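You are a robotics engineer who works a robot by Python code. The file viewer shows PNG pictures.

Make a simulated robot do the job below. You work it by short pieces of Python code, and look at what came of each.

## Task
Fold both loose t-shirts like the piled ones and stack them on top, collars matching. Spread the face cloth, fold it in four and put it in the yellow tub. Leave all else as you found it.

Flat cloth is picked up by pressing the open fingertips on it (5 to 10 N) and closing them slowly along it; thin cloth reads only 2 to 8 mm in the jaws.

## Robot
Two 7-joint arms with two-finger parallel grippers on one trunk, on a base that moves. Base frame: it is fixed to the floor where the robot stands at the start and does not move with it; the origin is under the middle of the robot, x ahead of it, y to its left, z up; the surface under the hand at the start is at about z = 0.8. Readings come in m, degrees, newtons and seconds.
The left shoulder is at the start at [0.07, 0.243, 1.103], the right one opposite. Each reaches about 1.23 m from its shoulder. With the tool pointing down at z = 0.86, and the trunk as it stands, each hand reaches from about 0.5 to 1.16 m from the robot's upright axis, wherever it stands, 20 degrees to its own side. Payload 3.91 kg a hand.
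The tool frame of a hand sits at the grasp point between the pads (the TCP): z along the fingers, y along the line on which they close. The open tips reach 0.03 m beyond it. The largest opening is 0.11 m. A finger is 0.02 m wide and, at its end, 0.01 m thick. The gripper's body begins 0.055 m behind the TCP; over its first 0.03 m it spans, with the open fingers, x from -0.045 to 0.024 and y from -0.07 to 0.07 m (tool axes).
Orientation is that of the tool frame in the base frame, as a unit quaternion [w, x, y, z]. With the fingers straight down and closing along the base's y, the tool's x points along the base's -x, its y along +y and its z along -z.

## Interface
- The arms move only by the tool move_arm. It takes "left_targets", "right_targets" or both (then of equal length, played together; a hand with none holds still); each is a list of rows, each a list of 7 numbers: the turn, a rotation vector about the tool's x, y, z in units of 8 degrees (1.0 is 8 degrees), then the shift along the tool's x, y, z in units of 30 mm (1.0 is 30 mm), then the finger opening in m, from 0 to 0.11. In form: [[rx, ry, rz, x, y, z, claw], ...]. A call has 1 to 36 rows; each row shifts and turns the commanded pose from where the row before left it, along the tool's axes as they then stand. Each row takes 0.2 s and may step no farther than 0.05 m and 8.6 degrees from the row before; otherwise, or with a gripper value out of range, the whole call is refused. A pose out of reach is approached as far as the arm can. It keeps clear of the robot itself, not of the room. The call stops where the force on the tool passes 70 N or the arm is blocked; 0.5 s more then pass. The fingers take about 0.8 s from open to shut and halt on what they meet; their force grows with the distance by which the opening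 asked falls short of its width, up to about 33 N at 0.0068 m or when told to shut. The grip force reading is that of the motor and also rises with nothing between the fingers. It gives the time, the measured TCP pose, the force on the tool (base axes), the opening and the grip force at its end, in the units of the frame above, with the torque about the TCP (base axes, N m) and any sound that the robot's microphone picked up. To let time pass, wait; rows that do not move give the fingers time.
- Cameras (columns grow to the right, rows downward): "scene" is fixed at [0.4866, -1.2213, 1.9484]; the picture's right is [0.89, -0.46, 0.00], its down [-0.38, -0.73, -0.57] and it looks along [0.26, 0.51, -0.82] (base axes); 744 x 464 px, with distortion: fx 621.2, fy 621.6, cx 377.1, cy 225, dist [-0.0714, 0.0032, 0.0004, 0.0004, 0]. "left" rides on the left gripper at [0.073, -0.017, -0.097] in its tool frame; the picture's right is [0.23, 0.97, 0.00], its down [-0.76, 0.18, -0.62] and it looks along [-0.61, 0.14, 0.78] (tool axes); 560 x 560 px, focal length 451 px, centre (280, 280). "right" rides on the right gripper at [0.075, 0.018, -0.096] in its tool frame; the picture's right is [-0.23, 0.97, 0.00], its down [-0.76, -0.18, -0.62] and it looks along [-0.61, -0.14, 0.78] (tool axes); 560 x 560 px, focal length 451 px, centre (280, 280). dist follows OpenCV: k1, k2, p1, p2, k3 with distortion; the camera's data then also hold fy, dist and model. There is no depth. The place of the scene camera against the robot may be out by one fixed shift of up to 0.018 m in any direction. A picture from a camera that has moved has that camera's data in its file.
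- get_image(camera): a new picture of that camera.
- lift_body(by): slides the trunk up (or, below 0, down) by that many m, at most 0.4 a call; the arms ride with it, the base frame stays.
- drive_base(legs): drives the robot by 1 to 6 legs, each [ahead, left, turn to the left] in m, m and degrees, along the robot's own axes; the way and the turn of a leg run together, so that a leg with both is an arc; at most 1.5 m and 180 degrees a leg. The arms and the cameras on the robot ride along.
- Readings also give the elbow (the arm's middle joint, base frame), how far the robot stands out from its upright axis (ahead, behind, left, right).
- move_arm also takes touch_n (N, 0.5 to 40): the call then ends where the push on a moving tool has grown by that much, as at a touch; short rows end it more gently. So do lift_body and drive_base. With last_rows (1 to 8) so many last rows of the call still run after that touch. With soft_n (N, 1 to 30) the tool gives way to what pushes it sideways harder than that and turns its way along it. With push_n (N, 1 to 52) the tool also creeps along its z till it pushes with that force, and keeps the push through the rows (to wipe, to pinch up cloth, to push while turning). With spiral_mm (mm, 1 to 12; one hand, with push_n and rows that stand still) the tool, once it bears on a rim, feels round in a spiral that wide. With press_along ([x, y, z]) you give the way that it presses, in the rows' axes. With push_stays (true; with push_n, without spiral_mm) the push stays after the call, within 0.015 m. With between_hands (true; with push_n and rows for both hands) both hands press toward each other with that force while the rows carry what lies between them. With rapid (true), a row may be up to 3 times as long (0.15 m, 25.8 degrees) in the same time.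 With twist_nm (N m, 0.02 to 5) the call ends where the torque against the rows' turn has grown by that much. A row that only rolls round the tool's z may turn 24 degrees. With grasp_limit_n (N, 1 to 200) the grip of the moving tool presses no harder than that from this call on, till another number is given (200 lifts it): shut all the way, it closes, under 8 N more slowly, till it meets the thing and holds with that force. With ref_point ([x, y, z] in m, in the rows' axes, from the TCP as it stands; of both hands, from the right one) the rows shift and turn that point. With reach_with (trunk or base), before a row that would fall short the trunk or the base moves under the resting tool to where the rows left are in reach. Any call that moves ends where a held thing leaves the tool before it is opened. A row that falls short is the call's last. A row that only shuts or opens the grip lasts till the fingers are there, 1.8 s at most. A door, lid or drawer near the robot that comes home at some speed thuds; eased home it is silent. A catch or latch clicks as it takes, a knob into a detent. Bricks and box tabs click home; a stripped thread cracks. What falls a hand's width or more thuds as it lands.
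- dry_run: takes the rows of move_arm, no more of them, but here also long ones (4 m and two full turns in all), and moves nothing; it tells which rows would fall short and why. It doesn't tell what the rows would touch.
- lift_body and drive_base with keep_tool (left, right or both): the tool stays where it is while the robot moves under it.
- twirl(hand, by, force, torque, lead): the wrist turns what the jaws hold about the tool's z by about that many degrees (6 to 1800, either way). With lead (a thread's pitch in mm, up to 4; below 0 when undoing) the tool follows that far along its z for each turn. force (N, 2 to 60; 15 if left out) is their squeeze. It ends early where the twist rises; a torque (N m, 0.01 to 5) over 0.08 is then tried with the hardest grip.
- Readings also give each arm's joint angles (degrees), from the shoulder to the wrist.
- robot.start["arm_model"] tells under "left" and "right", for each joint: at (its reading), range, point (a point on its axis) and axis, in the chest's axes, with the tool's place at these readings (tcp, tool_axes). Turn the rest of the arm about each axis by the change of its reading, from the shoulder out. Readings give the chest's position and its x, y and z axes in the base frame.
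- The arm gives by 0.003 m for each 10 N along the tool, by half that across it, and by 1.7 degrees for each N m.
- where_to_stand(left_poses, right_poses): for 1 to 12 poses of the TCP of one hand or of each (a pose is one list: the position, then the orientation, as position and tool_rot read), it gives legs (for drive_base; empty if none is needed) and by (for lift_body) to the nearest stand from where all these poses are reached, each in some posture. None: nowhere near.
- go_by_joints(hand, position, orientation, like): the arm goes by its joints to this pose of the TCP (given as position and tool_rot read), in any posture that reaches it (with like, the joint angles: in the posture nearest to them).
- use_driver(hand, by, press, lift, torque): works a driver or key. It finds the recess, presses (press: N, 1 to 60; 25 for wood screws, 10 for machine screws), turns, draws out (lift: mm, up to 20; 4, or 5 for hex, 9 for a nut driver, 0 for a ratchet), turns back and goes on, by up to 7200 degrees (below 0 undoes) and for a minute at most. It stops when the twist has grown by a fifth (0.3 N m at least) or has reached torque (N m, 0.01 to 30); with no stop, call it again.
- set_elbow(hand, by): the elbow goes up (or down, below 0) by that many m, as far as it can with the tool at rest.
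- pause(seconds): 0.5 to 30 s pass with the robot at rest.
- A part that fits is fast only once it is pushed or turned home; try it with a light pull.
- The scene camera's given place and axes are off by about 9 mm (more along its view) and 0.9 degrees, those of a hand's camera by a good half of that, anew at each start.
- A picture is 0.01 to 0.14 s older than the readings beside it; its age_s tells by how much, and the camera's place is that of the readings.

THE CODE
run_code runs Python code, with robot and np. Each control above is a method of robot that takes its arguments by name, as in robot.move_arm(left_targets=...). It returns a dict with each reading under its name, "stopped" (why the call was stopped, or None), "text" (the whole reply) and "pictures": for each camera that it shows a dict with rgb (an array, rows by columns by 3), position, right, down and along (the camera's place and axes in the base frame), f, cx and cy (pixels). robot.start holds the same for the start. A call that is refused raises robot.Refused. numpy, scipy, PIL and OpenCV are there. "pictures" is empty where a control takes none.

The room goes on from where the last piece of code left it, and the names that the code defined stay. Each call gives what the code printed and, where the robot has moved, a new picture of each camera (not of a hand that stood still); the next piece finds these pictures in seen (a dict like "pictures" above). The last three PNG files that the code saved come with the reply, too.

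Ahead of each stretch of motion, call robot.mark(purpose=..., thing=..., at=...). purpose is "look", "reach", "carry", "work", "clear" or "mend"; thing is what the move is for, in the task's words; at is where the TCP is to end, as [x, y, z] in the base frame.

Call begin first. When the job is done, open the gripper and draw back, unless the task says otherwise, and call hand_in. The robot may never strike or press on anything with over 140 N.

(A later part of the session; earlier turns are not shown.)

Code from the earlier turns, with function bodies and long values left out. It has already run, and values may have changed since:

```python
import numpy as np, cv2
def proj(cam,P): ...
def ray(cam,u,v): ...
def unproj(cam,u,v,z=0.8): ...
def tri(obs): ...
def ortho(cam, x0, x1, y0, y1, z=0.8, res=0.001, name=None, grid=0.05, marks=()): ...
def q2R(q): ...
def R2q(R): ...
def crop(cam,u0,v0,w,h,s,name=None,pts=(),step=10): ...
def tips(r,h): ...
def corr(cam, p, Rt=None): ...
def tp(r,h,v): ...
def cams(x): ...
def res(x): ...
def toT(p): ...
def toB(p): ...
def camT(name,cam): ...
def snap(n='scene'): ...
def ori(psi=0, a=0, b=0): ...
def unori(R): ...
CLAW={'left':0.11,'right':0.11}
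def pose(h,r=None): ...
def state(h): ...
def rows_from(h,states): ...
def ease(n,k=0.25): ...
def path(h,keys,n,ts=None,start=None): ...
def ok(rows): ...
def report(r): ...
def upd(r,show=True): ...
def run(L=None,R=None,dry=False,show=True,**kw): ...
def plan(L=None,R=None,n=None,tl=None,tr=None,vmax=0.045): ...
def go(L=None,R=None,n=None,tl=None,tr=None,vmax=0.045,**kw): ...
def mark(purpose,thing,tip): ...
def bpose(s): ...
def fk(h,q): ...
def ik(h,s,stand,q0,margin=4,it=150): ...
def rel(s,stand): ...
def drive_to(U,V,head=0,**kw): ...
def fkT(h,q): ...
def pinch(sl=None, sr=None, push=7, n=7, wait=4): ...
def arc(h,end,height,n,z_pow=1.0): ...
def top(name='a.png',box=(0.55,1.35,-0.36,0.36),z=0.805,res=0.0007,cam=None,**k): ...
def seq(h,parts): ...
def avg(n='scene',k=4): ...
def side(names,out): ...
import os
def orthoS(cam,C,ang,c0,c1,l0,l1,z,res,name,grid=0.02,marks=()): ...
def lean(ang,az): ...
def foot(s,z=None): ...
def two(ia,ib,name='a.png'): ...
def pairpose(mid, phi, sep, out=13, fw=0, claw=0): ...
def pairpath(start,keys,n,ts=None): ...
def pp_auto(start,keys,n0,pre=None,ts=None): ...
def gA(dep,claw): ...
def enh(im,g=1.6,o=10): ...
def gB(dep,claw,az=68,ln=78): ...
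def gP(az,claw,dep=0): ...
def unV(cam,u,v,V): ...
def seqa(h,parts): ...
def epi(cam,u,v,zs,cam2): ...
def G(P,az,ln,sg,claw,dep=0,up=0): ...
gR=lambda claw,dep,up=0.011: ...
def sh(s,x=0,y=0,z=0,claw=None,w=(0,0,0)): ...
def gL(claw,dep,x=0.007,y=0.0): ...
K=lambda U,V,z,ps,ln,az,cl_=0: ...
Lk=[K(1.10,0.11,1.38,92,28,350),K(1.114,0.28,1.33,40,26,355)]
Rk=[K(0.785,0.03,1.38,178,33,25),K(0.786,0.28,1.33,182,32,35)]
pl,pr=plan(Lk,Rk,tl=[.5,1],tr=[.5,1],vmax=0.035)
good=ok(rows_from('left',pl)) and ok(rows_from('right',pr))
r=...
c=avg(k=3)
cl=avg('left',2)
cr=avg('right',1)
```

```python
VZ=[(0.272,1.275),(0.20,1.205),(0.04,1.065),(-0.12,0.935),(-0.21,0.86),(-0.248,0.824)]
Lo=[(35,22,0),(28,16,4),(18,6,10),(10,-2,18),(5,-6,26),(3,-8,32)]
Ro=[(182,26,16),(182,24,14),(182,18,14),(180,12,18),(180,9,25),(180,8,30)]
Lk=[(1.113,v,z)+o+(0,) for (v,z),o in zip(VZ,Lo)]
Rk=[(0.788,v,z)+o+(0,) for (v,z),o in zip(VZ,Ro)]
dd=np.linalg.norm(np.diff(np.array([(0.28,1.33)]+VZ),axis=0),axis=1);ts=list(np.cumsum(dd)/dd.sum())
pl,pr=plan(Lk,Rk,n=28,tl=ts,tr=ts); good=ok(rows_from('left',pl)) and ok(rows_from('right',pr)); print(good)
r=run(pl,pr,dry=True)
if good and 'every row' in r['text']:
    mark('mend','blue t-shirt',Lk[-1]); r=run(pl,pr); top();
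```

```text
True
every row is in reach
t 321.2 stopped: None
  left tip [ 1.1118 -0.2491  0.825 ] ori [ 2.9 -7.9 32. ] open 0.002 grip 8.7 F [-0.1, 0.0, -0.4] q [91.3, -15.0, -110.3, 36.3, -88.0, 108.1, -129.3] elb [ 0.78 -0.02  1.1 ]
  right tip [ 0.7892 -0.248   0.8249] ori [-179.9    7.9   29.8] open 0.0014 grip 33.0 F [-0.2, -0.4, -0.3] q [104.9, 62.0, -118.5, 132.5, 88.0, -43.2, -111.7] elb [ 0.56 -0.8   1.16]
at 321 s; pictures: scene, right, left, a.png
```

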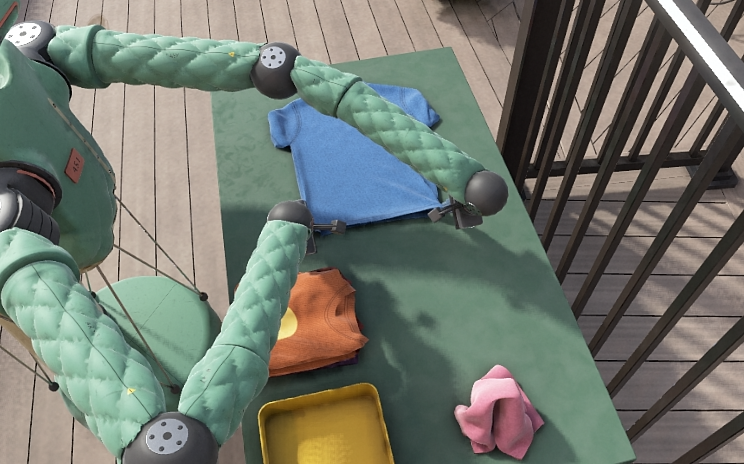

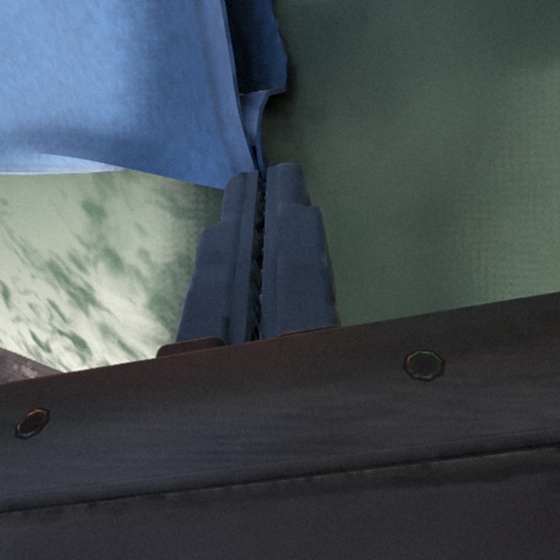

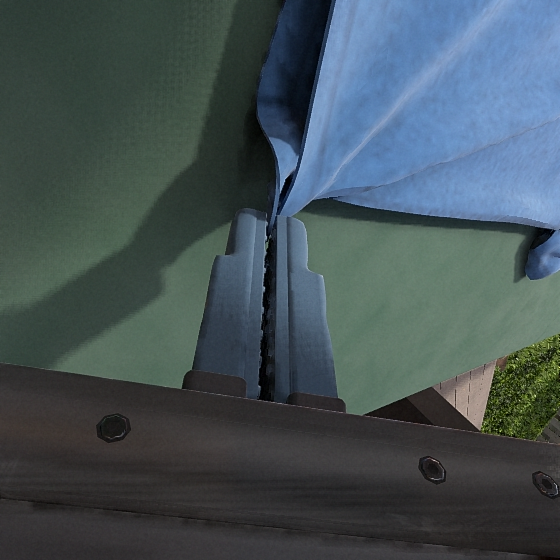

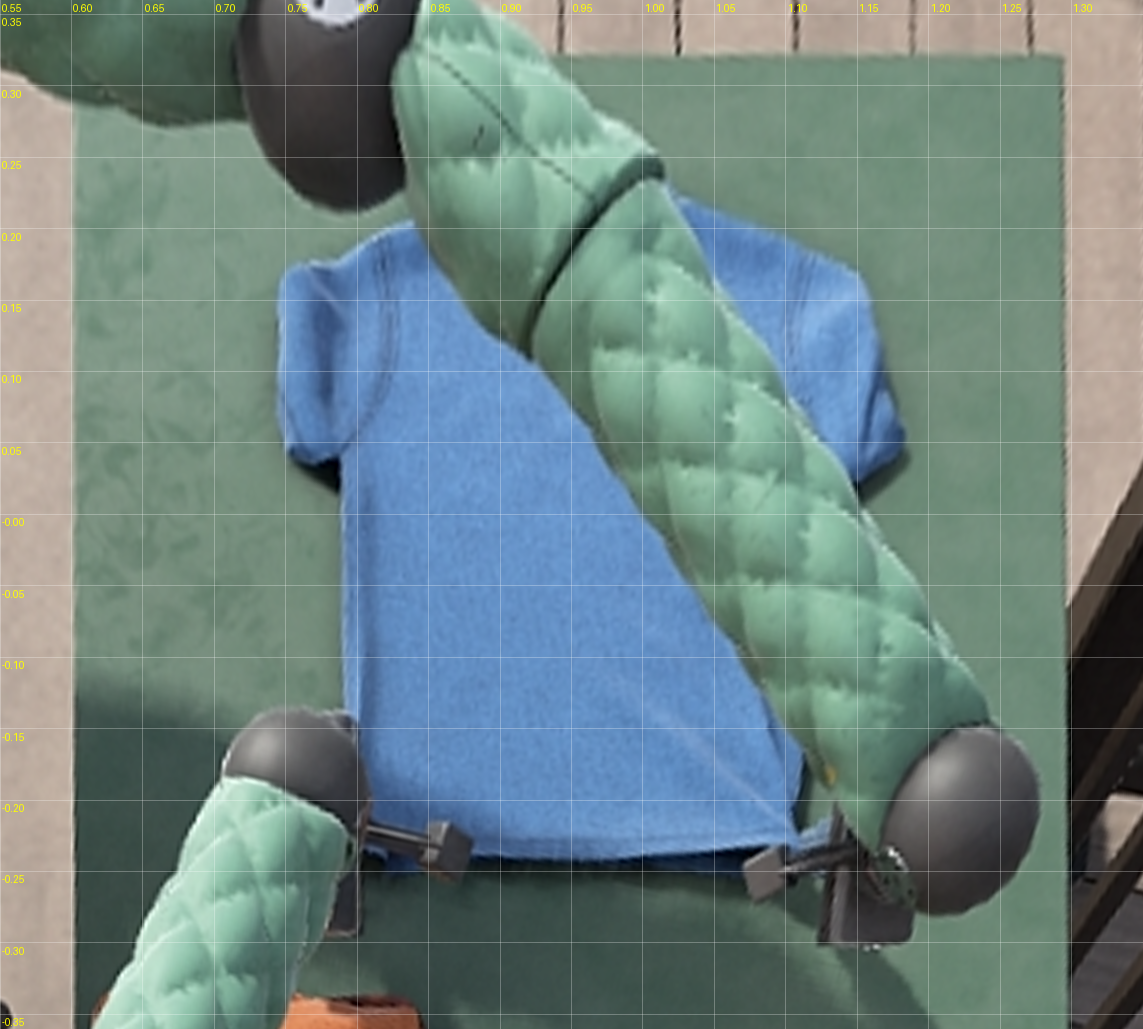

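```python
pl=seqa('left',[([(1.115,-0.253,0.815,3,-10,38,0)],2),([(1.116,-0.255,0.817,3,-10,38,0.02)],3),([(1.122,-0.262,0.86,10,-6,26,0.025),(0.96,-0.08,0.92,50,0,8,0.034),(0.79,0.11,0.89,85,0,0,0.036),(0.76,0.135,0.86,90,0,0,0.036)],18)])
r=run(pl,dry=True)
if 'every row' in r['text']:
    mark('reach','blue t-shirt',pl[-1]); r=run(pl); c=top(); cl=avg('left',3); ortho(cl,0.68,0.94,0.0,0.27,z=0.815,res=0.0003,grid=0.02,name='b.png');
```

```text
every row is in reach
t 327.6 stopped: None
  left tip [0.7596 0.1362 0.8602] ori [90.2 -0.4 -0.3] open 0.036 grip 0.1 F [0.1, -0.2, 0.3] q [90.7, 59.2, -93.1, 132.4, -91.3, 88.0, -17.4] elb [0.57 0.6  1.1 ]
  right tip [ 0.7896 -0.2486  0.8246] ori [-179.9    7.9   29.7] open 0.0014 grip 32.9 F [0.0, -0.3, -0.1] q [105.3, 62.3, -119.2, 132.2, 88.6, -42.8, -112.6] elb [ 0.55 -0.8   1.16]
at 328 s; pictures: scene, left, a.png, b.png
```

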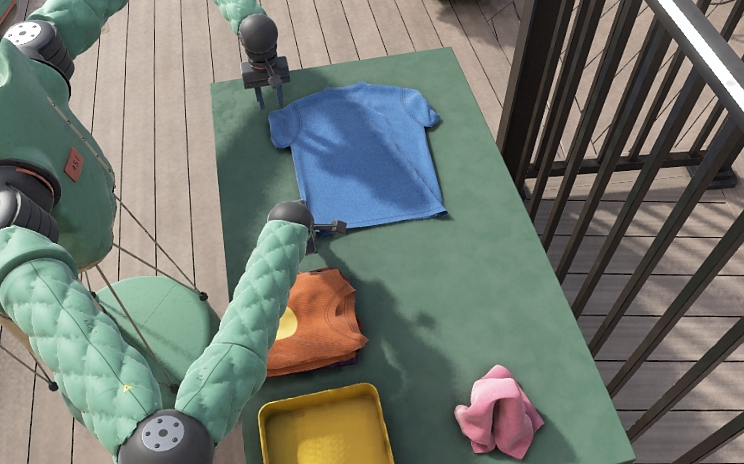

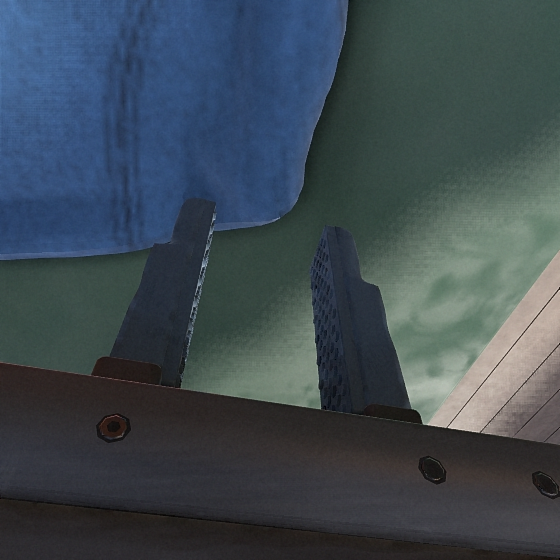

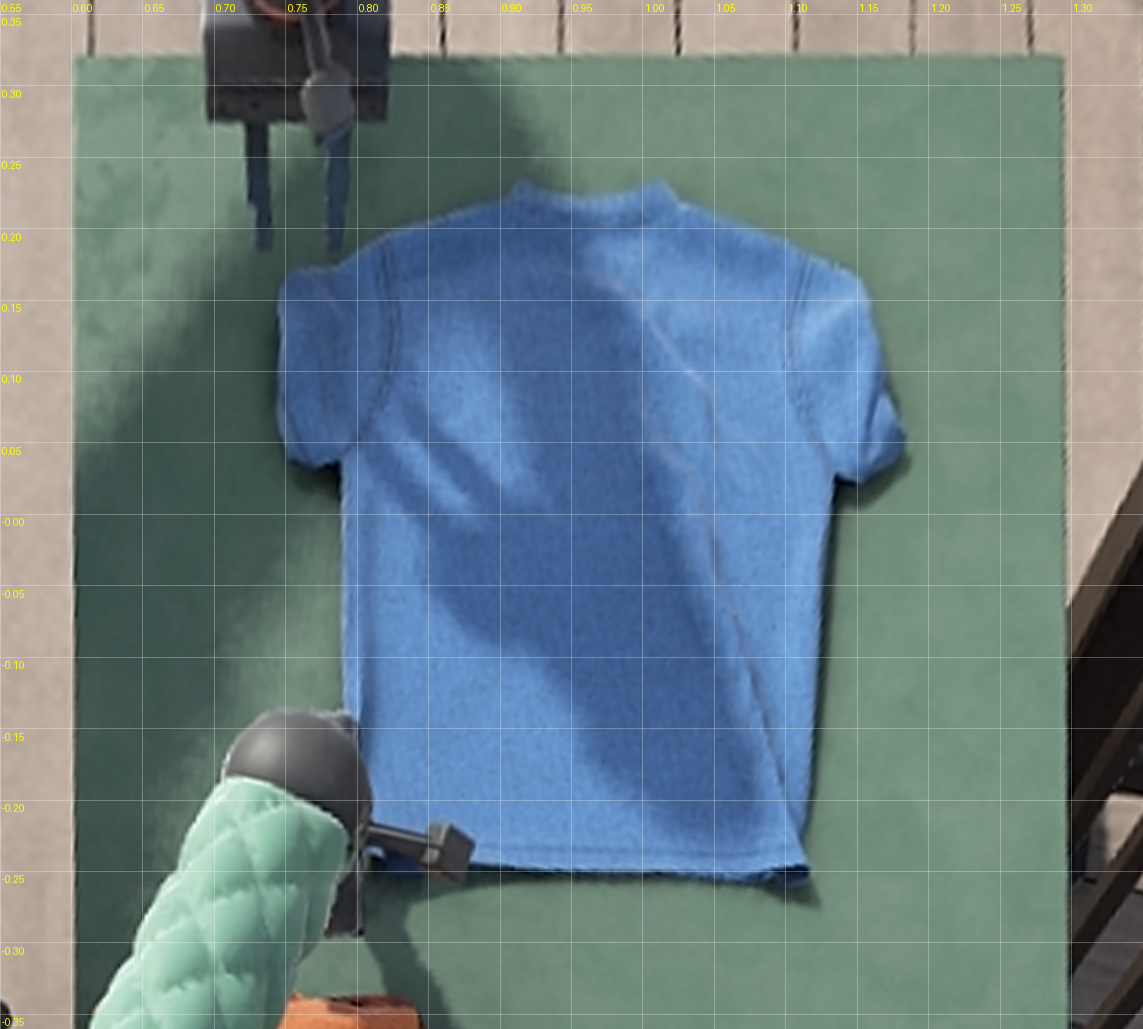

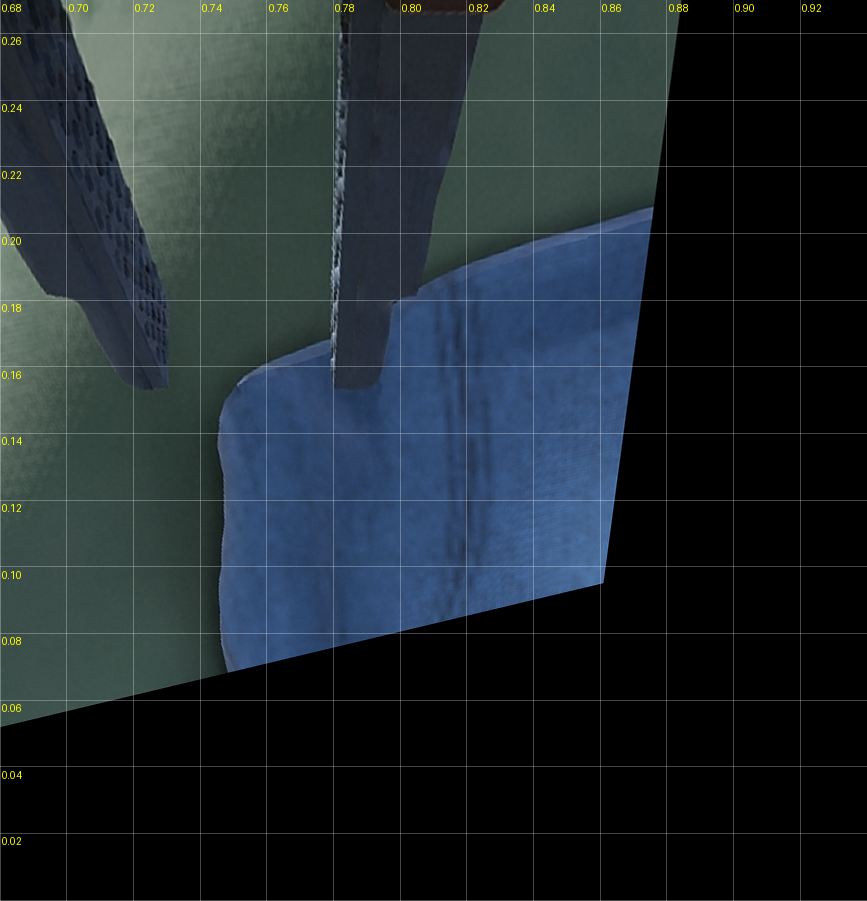

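```python
mark('reach','blue t-shirt',(0.757,0.135,0.812))
go([(0.756,0.135,0.813,90,0,0,0.036)],n=4,show=False)
mark('work','blue t-shirt',(0.772,0.135,0.805))
r=pinch(sl=-1,push=7,n=6,wait=3)
```

```text
t 331.4 stopped: None
  left tip [0.7727 0.1349 0.8034] ori [89.6  0.2  0. ] open 0.0054 grip 4.6 F [-1.5, 0.7, 7.2] q [86.9, 58.1, -96.1, 130.2, -97.3, 84.5, -18.6] elb [0.58 0.59 1.08]
  right tip [ 0.7895 -0.2486  0.8246] ori [-179.9    7.9   29.7] open 0.0014 grip 32.7 F [-0.1, -0.3, -0.3] q [104.8, 62.4, -118.5, 132.2, 88.5, -43.1, -112.6] elb [ 0.55 -0.8   1.16]
at 331 s; pictures: scene, left
```

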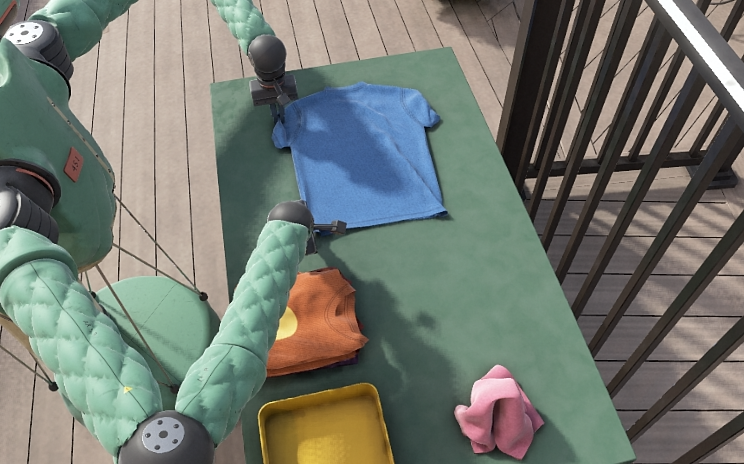

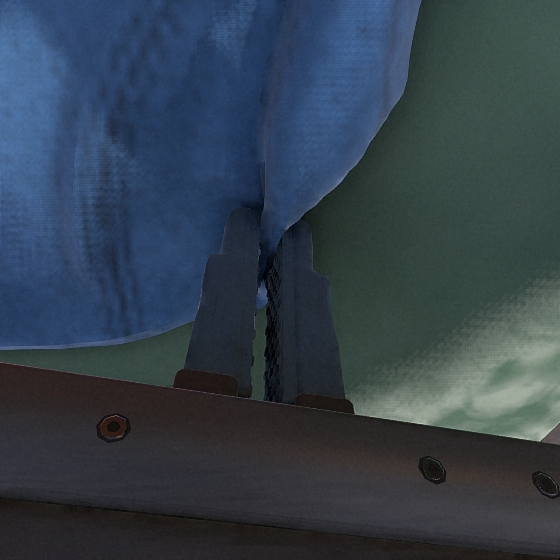

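```python
r=robot.get_image(camera='left'); print(r['text'][:1500])
```

```text
taken
at 331 s; pictures: none, as the robot has not moved
```

```python
Lk=[(0.774,0.135,0.825,90,4,0,0),(0.80,0.135,0.866,90,-3,0,0),(0.86,0.135,0.884,90,-16,0,0),(0.915,0.135,0.862,90,-30,0,0),(0.941,0.135,0.829,90,-37,0,0)]
Rk=[(0.791,-0.248,0.831,165,7,33,0),(0.808,-0.247,0.852,132,4,39,0),(0.855,-0.247,0.864,84,0,44,0),(0.897,-0.247,0.848,38,-3,46,0),(0.917,-0.247,0.824,8,-5,46,0)]
ts=[.1,.29,.56,.82,1]
pl,pr=plan(Lk,Rk,tl=ts,tr=ts); good=ok(rows_from('left',pl)) and ok(rows_from('right',pr)); print(len(pl),good)
r=run(pl,pr,dry=True)
if good and 'every row' in r['text']:
    mark('work','blue t-shirt',pl[-1]); r=run(pl,pr); c=top()
```

```text
28 True
every row is in reach
t 337.3 stopped: None
  left tip [0.9411 0.1354 0.8264] ori [ 90.2 -37.    0.1] open 0.0051 grip 4.3 F [-0.3, -0.6, 0.3] q [89.4, 39.3, -99.2, 87.1, -63.2, 105.6, -41.0] elb [0.7  0.47 1.09]
  right tip [ 0.917  -0.2472  0.824 ] ori [ 8.  -4.6 46. ] open 0.0014 grip 32.7 F [-0.4, -0.4, -0.2] q [100.6, 55.3, -117.5, 108.5, 136.5, -43.1, 16.9] elb [ 0.61 -0.76  1.15]
at 337 s; pictures: scene, right, left, a.png
```

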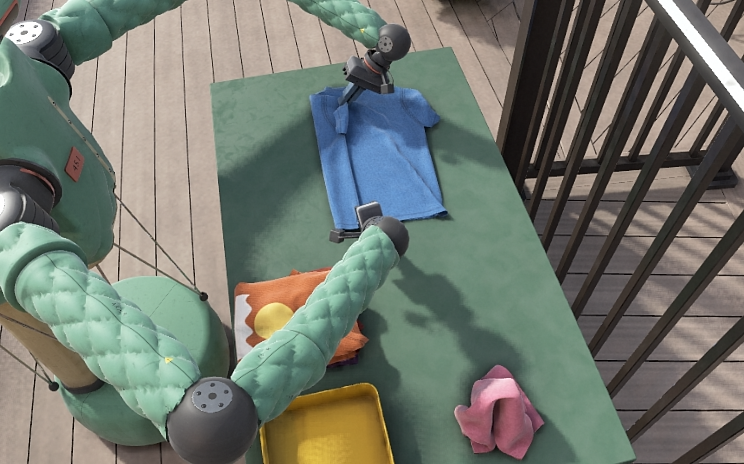

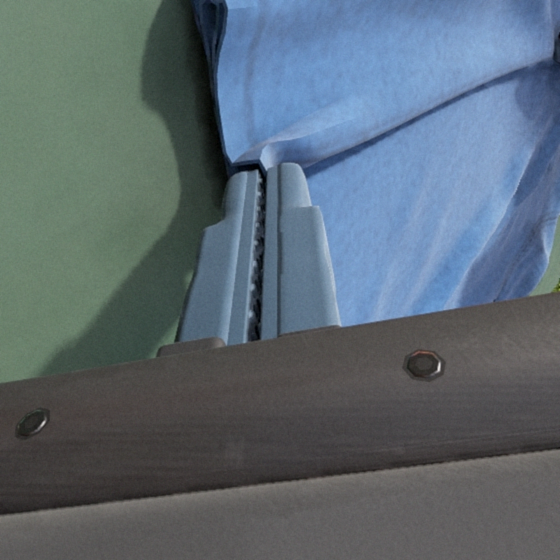

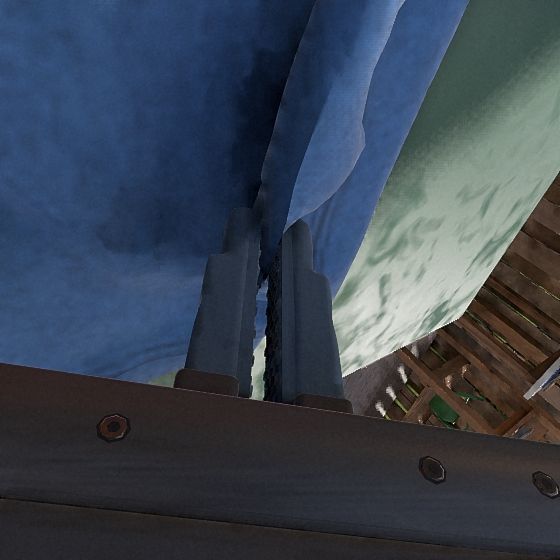

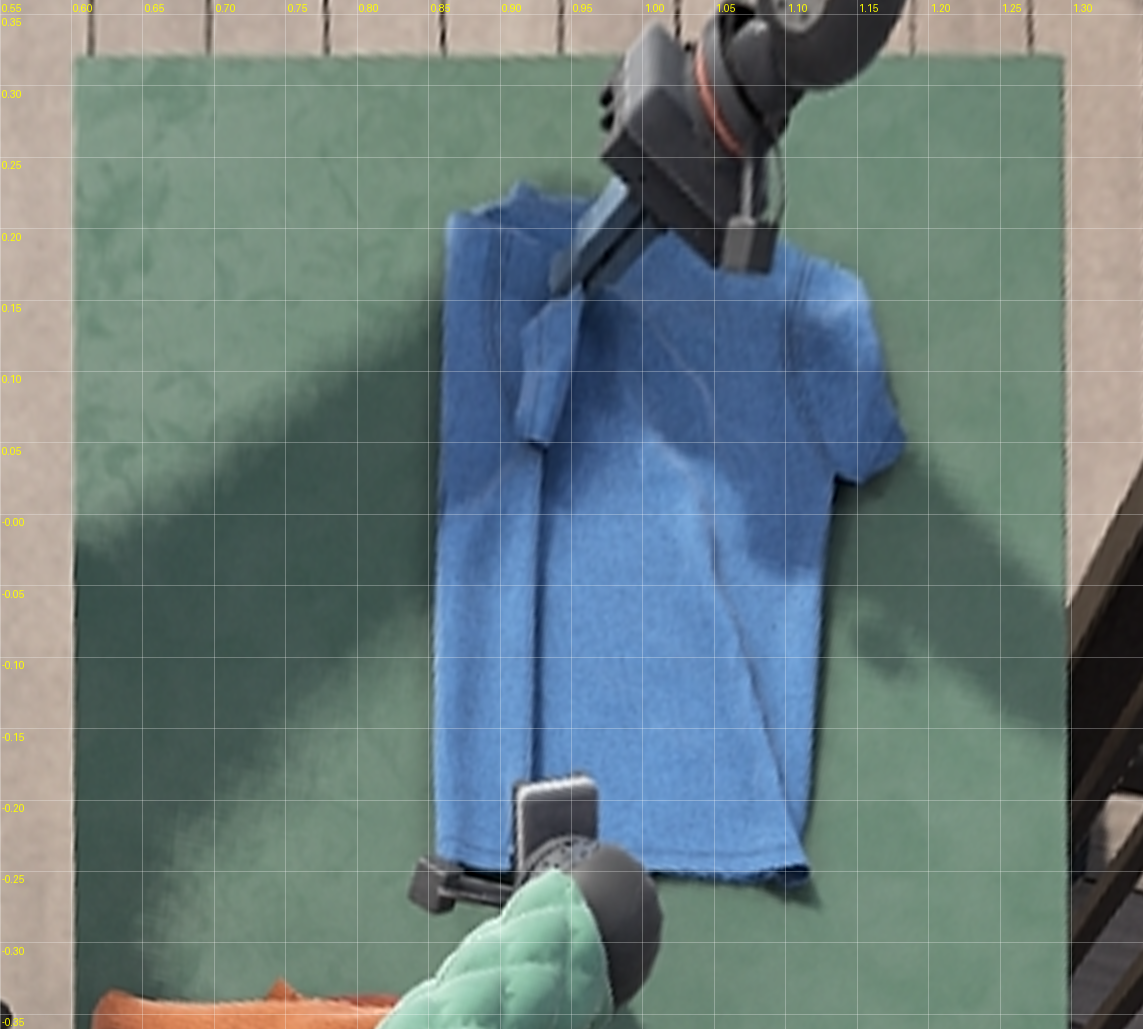

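```python
mark('reach','blue t-shirt',(1.15,0.125,0.86))
pl=seq('left',[([(0.943,0.135,0.824,90,-37,0,0)],2),([(0.945,0.135,0.827,90,-35,0,0.032)],3),([(0.96,0.135,0.823,90,-16,0,0.032),(0.985,0.135,0.820,90,0,0,0.032),(1.012,0.134,0.824,92,0,0,0.033),(1.08,0.13,0.87,97,0,0,0.036),(1.15,0.123,0.862,100,0,0,0.036)],14)])
pr=seq('right',[([(0.918,-0.249,0.815,8,-5,48,0)],2),([(0.918,-0.25,0.818,8,-5,48,0.018)],3),([(0.92,-0.272,0.838,8,-5,48,0.02),(1.0,-0.295,0.865,6,-5,48,0.026),(1.108,-0.285,0.85,5,-5,48,0.028)],14)])
good=ok(rows_from('left',pl)) and ok(rows_from('right',pr)); print(good); r=run(pl,pr,dry=True)
if good and 'every row' in r['text']:
    r=run(pl,pr); c=top()
    cr=avg('right',3); cl=avg('left',3)
    ortho(cl,1.02,1.25,0.0,0.25,z=0.815,res=0.0003,grid=0.02,name='b.png'); enh(crop(cr,140,20,280,280,3,step=20),1.3,5).save('b2.png');side(['b.png','b2.png'],'b.png');os.remove('b2.png')
```

```text
True
every row is in reach
t 341.9 stopped: None
  left tip [1.1492 0.1232 0.8627] ori [99.7 -0.2 -0. ] open 0.0354 grip 0.1 F [0.3, -0.4, 0.2] q [93.1, 32.6, -96.6, 74.0, -86.4, 86.0, -39.8] elb [0.74 0.41 1.12]
  right tip [ 1.1086 -0.2842  0.8492] ori [ 5.3 -5.4 48.4] open 0.0265 grip 0.0 F [0.1, -0.4, 0.0] q [90.1, 44.7, -101.6, 77.1, 141.8, -62.5, 10.0] elb [ 0.69 -0.69  1.1 ]
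at 342 s; pictures: scene, right, left, a.png, b.png
```

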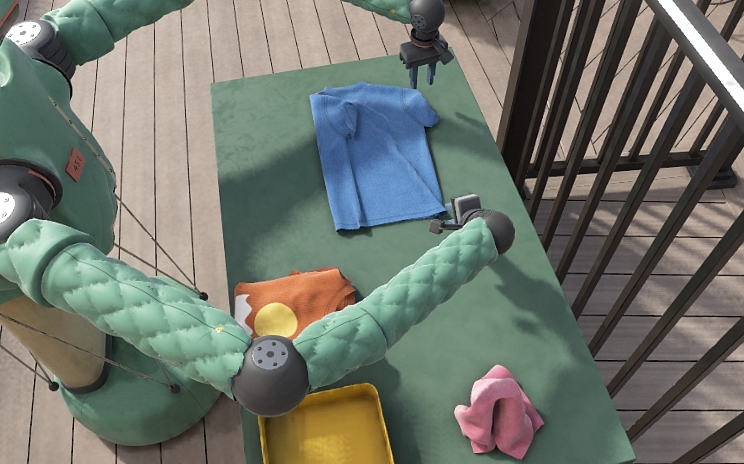

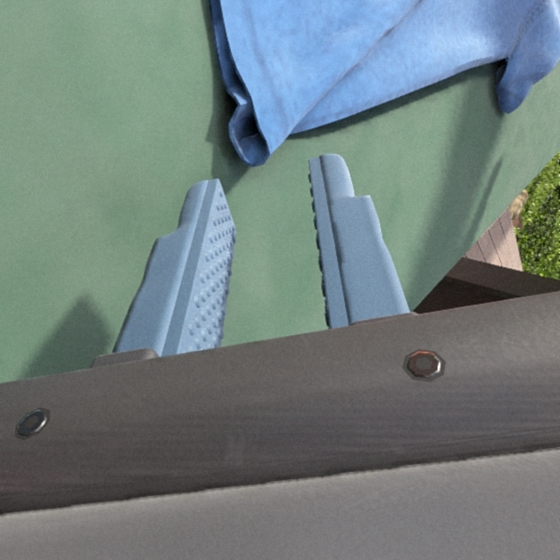

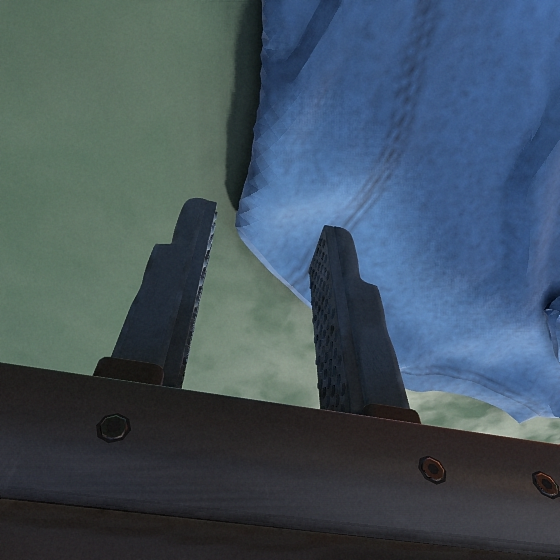

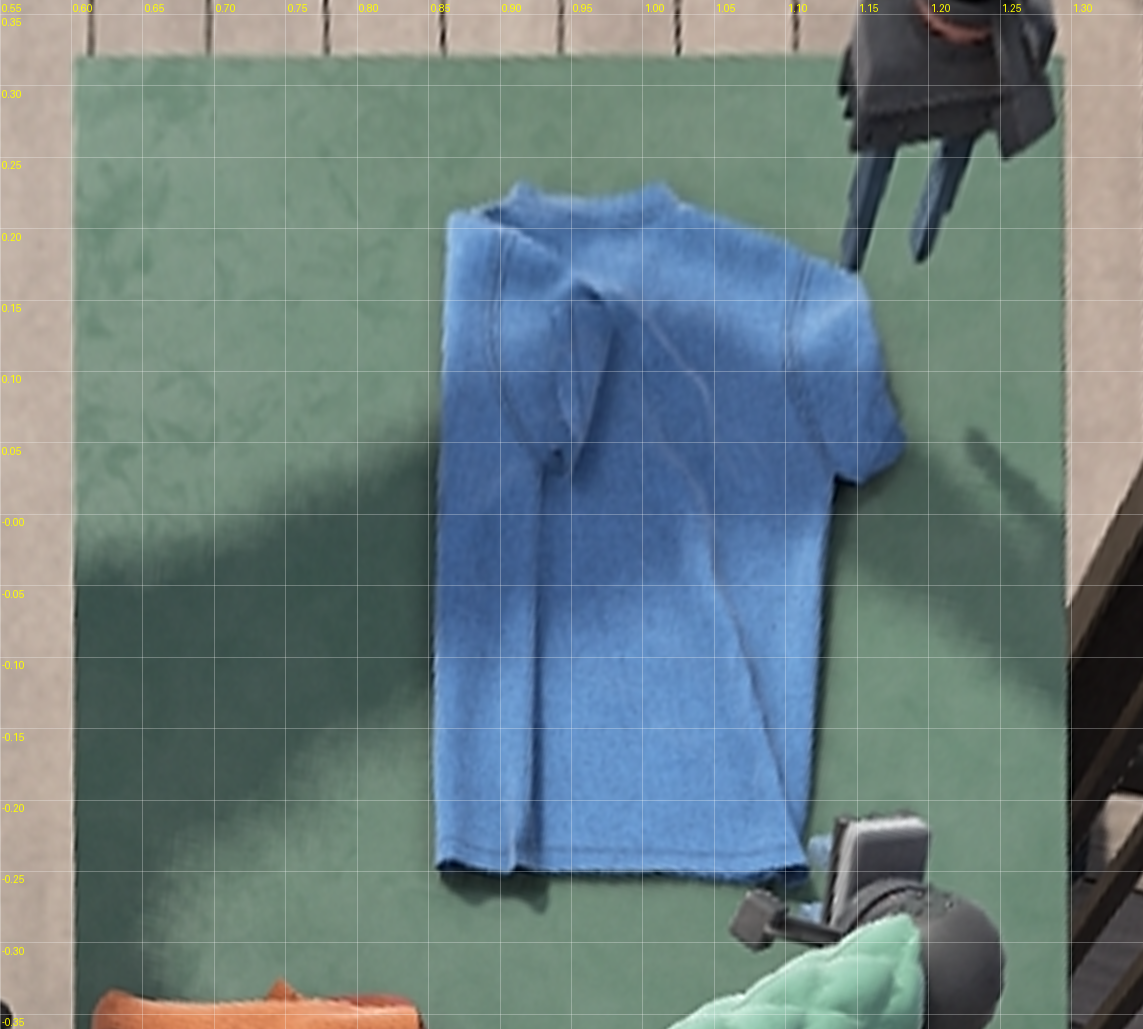

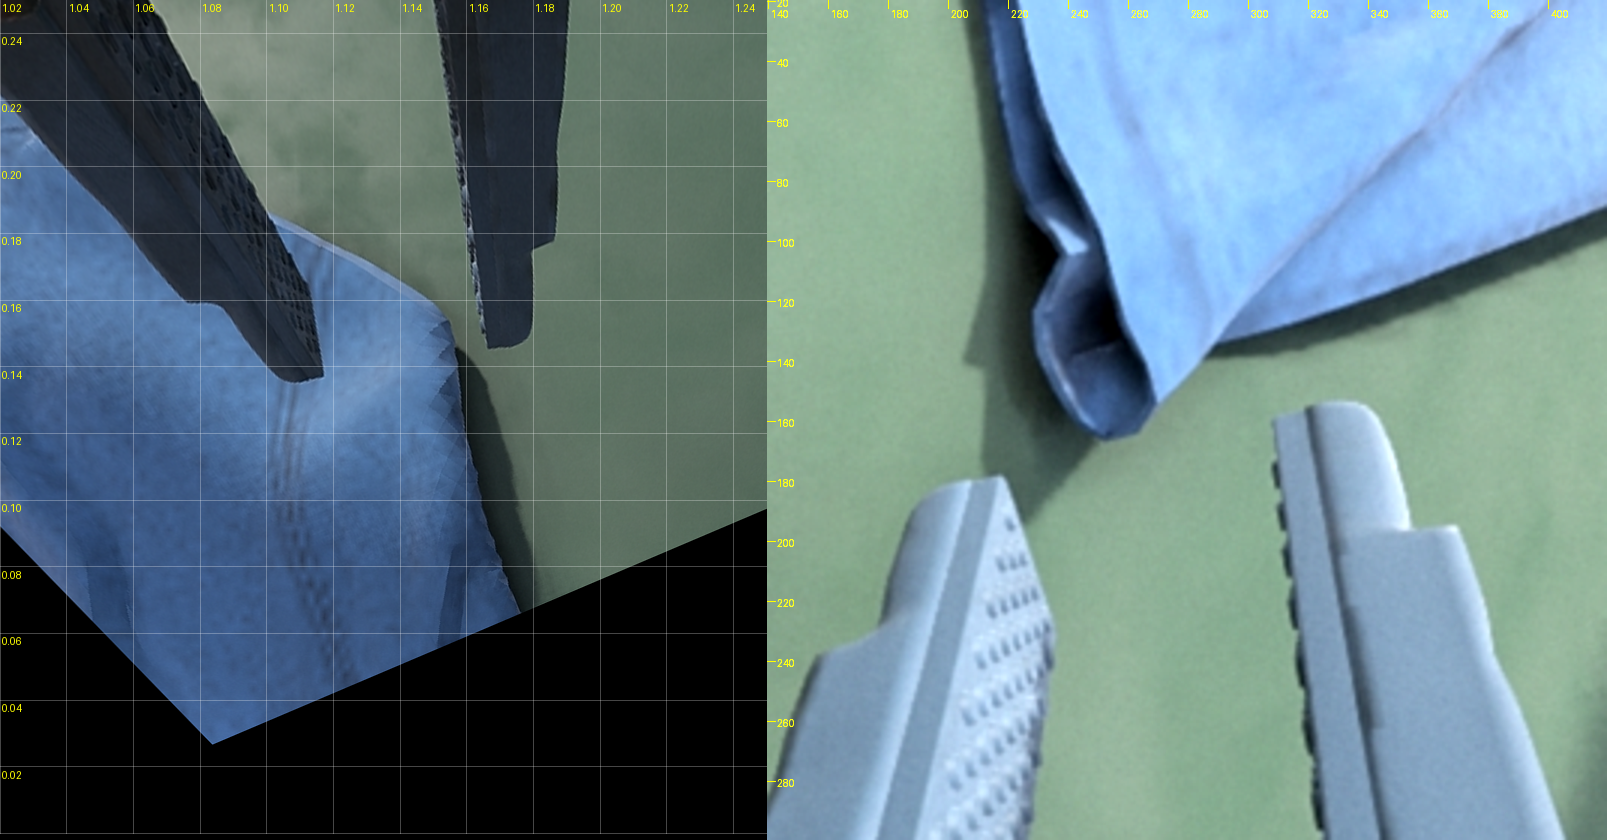

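```python
c=avg(k=6)
zs=(0.805,0.812,0.82,0.828)
for uv in[(270,153),(253,165),(228,127),(228,92)]:
    print(uv,[(np.round(unproj(cr,*uv,z),3).tolist(),np.round(proj(c,unproj(cr,*uv,z)[None])[0],1).tolist()) for z in zs])
enh(crop(c,420,195,45,35,22,step=5,pts=proj(c,np.array([unproj(cr,270,153,z) for z in zs]))),1.3,5).save('a.png')
```

```text
(270, 153) [([1.115, -0.24, 0.805], [445.2, 208.3]), ([1.112, -0.246, 0.812], [445.0, 208.9]), ([1.108, -0.254, 0.82], [444.7, 209.6]), ([1.105, -0.261, 0.828], [444.5, 210.4])]
(253, 165) [([1.116, -0.251, 0.805], [447.1, 211.9]), ([1.113, -0.257, 0.812], [446.8, 212.4]), ([1.109, -0.264, 0.82], [446.4, 212.9]), ([1.106, -0.271, 0.828], [446.0, 213.5])]
(228, 127) [([1.097, -0.259, 0.805], [440.2, 216.3]), ([1.095, -0.265, 0.812], [440.2, 216.5]), ([1.092, -0.271, 0.82], [440.2, 216.9]), ([1.09, -0.278, 0.828], [440.2, 217.2])]
(228, 92) [([1.085, -0.255, 0.805], [434.7, 215.8]), ([1.083, -0.261, 0.812], [434.9, 216.2]), ([1.082, -0.268, 0.82], [435.2, 216.5]), ([1.08, -0.274, 0.828], [435.5, 216.9])]
at 342 s; pictures: a.png
```

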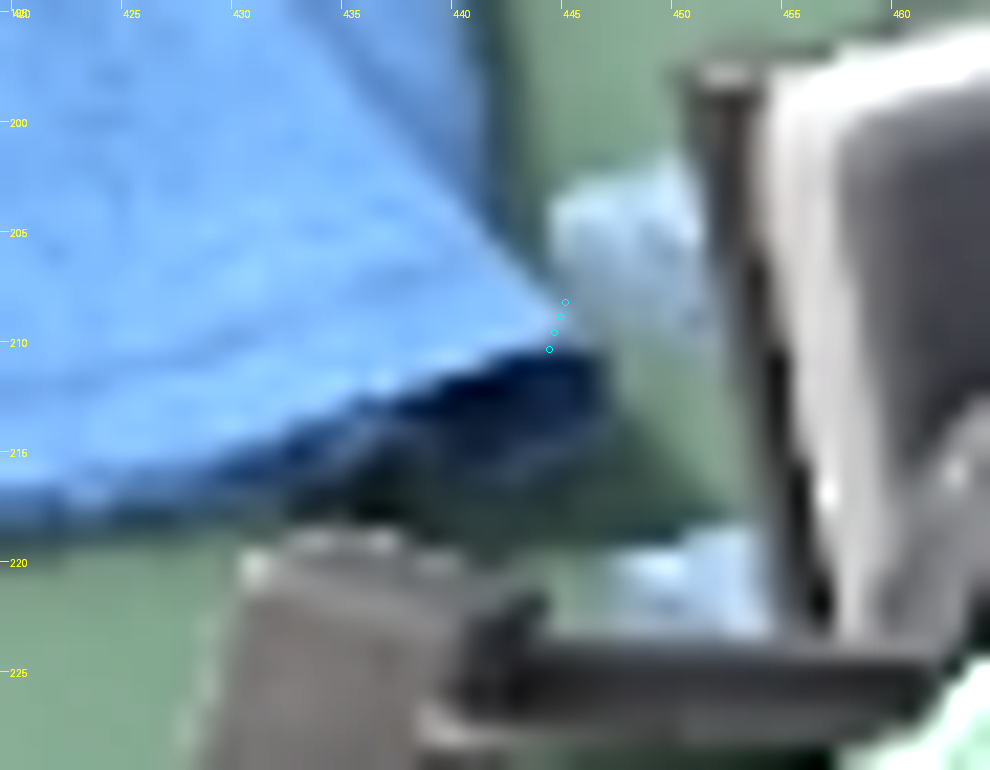

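```python
mark('reach','blue t-shirt',(1.105,-0.243,0.819))
pl=seq('left',[([(1.151,0.124,0.814,100,0,0,0.036)],6)]); pl=np.vstack([pl]+[pl[-1:]]*5)
pr=seq('right',[([(1.106,-0.272,0.824,5,-5,48,0.026),(1.105,-0.256,0.8195,5,-5,48,0.026),(1.105,-0.244,0.8195,5,-5,48,0.026)],8),([(1.105,-0.244,0.8195,5,-5,48,0)],3)]); pr[-3:,6]=0
r=run(pl,pr,show=False)
mark('work','blue t-shirt',(1.134,0.121,0.805))
def pinch(sl=None,sr=None,push=7,n=7,wait=4):
    a={}
    for h,s in(('left',sl),('right',sr)):
        if s is None: continue
        o=CLAW[h]; rows=[[0,0,0,0,0,0,o]]*wait
        op=[max(0.0,o*(1-(i+1)/n)) for i in range(n)]; op=[v if v>0.0105 else 0.0 for v in op]
        rows=rows+[[0,0,0,0,s*(o-0.004)/2/n/0.03,0,v] for v in op]+[[0,0,0,0,0,0,0]]*3
        a[h+'_targets']=rows
    r=robot.move_arm(push_n=push,**a)
    for h,s in(('left',sl),('right',sr)):
        if s is not None: CLAW[h]=0
    return upd(r)
r=pinch(sl=+1,push=7,n=6,wait=3)
```

```text
t 347.2 stopped: None
  left tip [1.1368 0.1209 0.8041] ori [ 1.004e+02  2.000e-01 -1.000e-01] open 0.0037 grip 8.6 F [2.1, -0.9, 6.7] q [89.4, 33.4, -97.5, 76.0, -89.1, 81.9, -37.7] elb [0.74 0.42 1.1 ]
  right tip [ 1.105  -0.2441  0.8186] ori [ 4.7 -5.1 47.7] open 0.0017 grip 33.4 F [-0.1, -0.3, -0.1] q [87.7, 42.2, -101.5, 77.8, 139.8, -58.7, 11.8] elb [ 0.7  -0.67  1.08]
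at 347 s; pictures: scene, right, left
```

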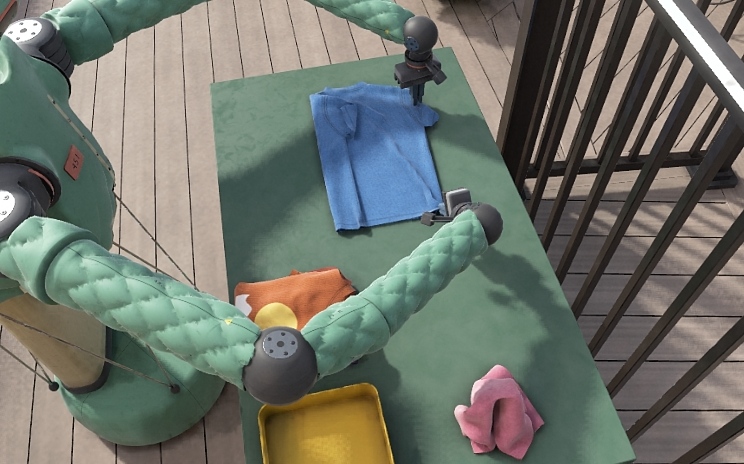

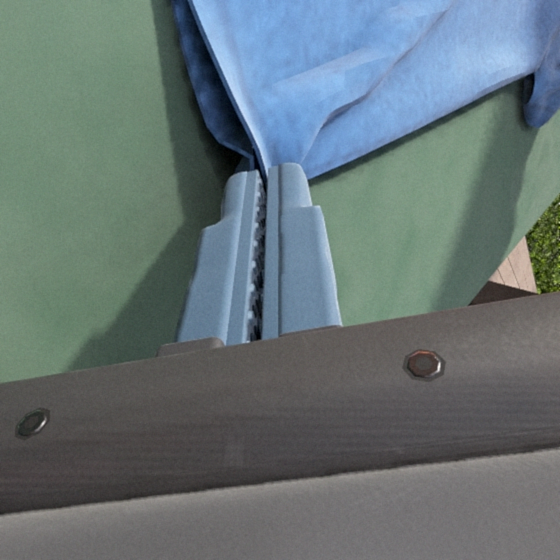

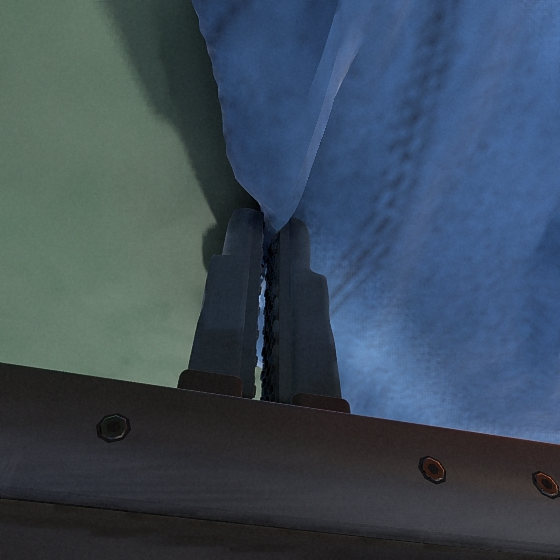

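```python
Lk=[(1.135,0.121,0.824,100,-4,0,0),(1.113,0.121,0.858,97,3,0,0),(1.065,0.121,0.872,90,16,0,0),(1.018,0.121,0.855,84,30,0,0),(0.996,0.121,0.829,81,37,0,0)]
Rk=[(1.104,-0.244,0.828,20,-5,47,0),(1.092,-0.245,0.846,52,-3,46,0),(1.054,-0.245,0.855,100,0,46,0),(1.019,-0.245,0.842,145,3,46,0),(1.003,-0.245,0.822,175,5,46,0)]
ts=[.1,.29,.56,.82,1]
pl,pr=plan(Lk,Rk,tl=ts,tr=ts); good=ok(rows_from('left',pl)) and ok(rows_from('right',pr)); print(len(pl),good)
r=run(pl,pr,dry=True)
if good and 'every row' in r['text']:
    mark('work','blue t-shirt',pl[-1]); r=run(pl,pr,grasp_limit_n=200); c=top()
```

```text
27 True
every row is in reach
t 353.8 stopped: None
  left tip [0.9951 0.1211 0.8248] ori [81.  36.7  0.2] open 0.0037 grip 7.8 F [0.5, -0.1, -0.2] q [90.3, 51.2, -102.0, 118.1, -132.4, 68.1, -21.7] elb [0.63 0.55 1.1 ]
  right tip [ 1.0028 -0.2448  0.8217] ori [174.9   5.   46. ] open 0.0017 grip 32.4 F [0.2, -0.5, -0.1] q [71.3, 53.6, -78.8, 100.7, 111.3, -52.8, -140.0] elb [ 0.61 -0.75  1.  ]
at 354 s; pictures: scene, right, left, a.png
```

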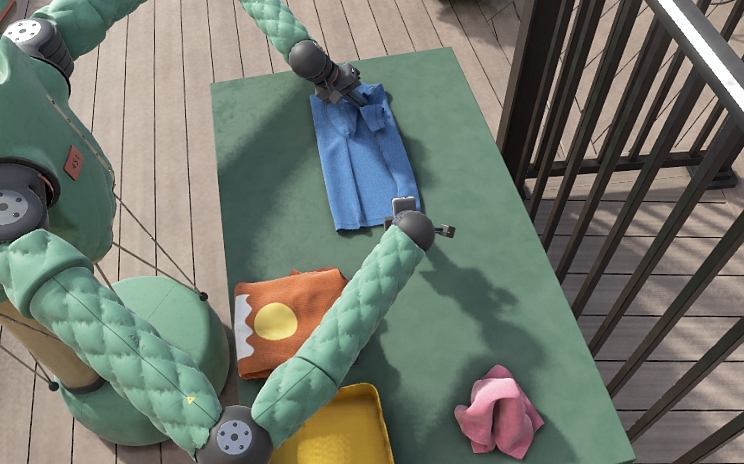

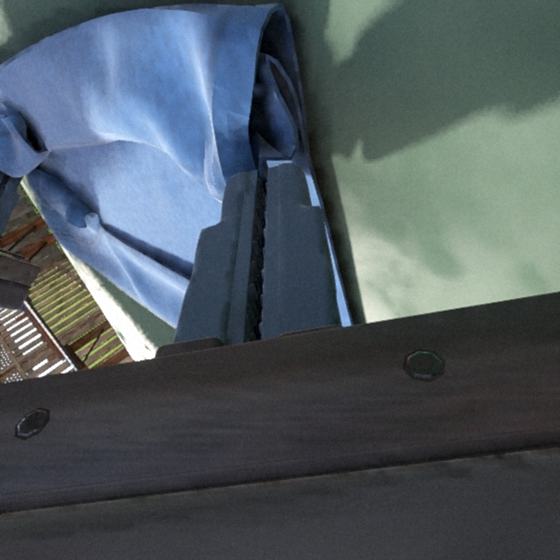

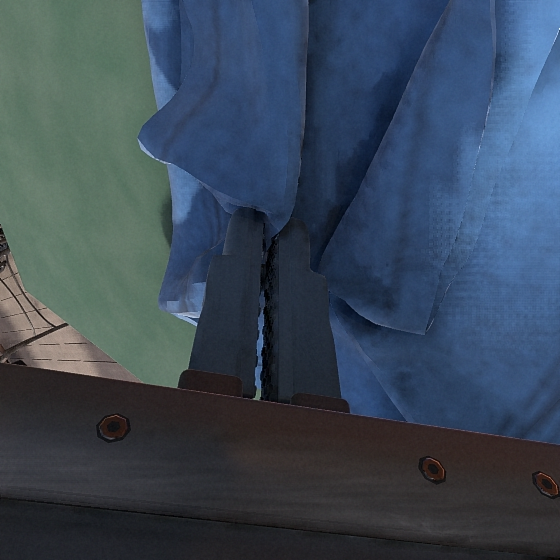

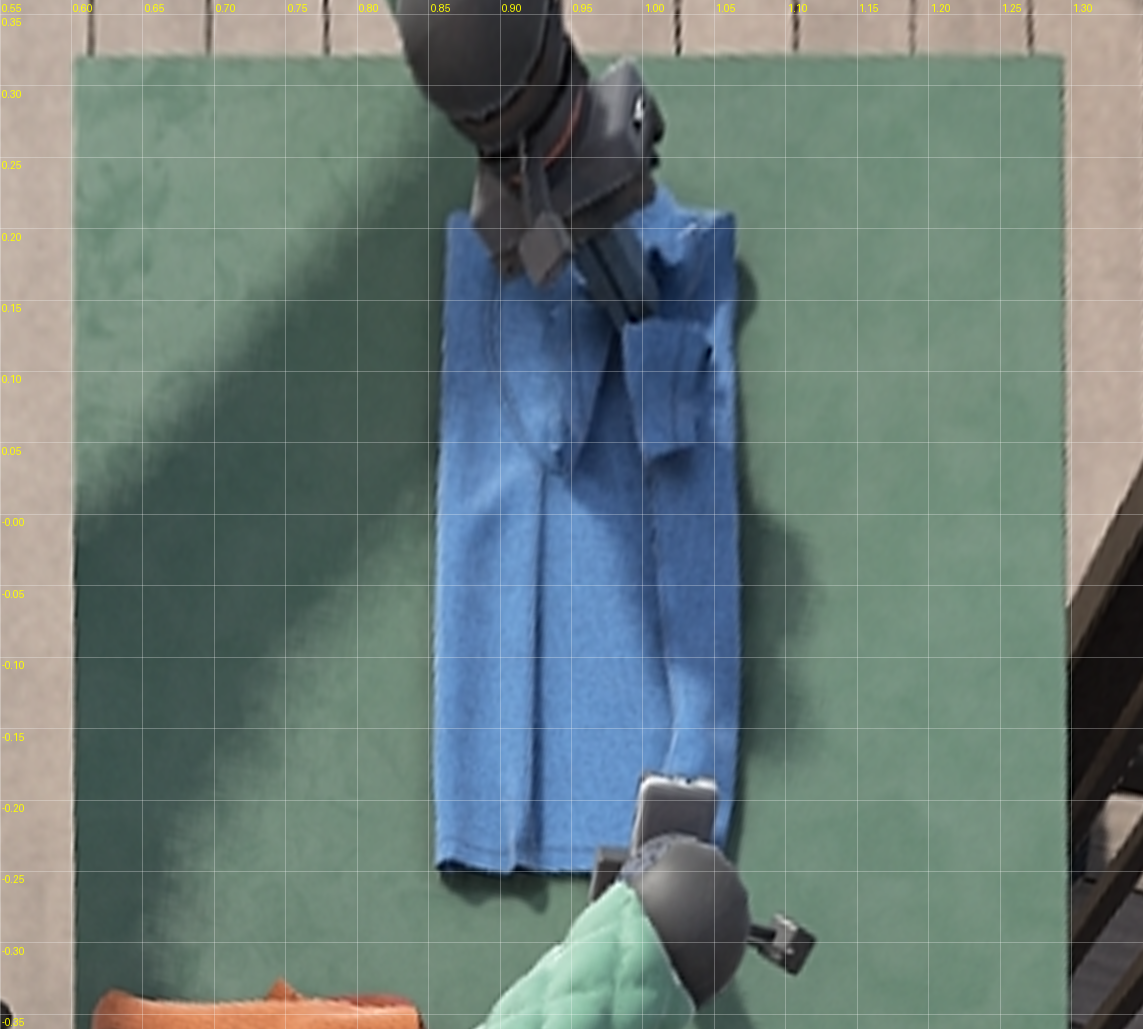

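```python
mark('work','blue t-shirt',(0.985,0.121,0.822))
pl=seq('left',[([(0.984,0.121,0.823,81,37,0,0)],3),([(0.983,0.121,0.827,81,33,0,0.028)],3),([(0.975,0.12,0.829,81,14,0,0.028),(0.966,0.118,0.832,80,2,0,0.028),(0.975,0.09,0.885,70,0,0,0.03)],8)])
pr=seq('right',[([(0.991,-0.246,0.815,175,5,47,0)],3),([(0.991,-0.247,0.818,175,5,47,0.018)],3),([(0.99,-0.268,0.838,175,5,44,0.02),(0.975,-0.275,0.87,155,6,32,0.026)],8)])
Lg,Rg=pairpose([0.958,-0.241,0.855],0,0.19,11,0,0.034)
good=ok(rows_from('left',pl)) and ok(rows_from('right',pr)); print(good,Lg,Rg)
pl2=path('left',[(1.03,-0.08,0.90,35,-5,0,0.034),Lg],22,start=pl[-1]); pr2=path('right',[(0.90,-0.265,0.885,80,9,15,0.034),Rg],22,start=pr[-1])
PL=np.vstack([pl,pl2]);PR=np.vstack([pr,pr2]); good=ok(rows_from('left',PL)) and ok(rows_from('right',PR)); print(good,len(PL),np.abs(np.array(rows_from('right',PR))[:,:3]).max()*8)
r=run(PL,PR,dry=True)
```

```text
True [np.float64(1.053), np.float64(-0.241), 0.855, np.float64(0.0), np.float64(-10.99999999999996), np.float64(0.0), 0.034] [np.float64(0.863), np.float64(-0.241), 0.855, np.float64(0.0), np.float64(10.99999999999996), np.float64(0.0), 0.034]
False 36 8.62461388043184
every row is in reach
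at 354 s; pictures: scene
```

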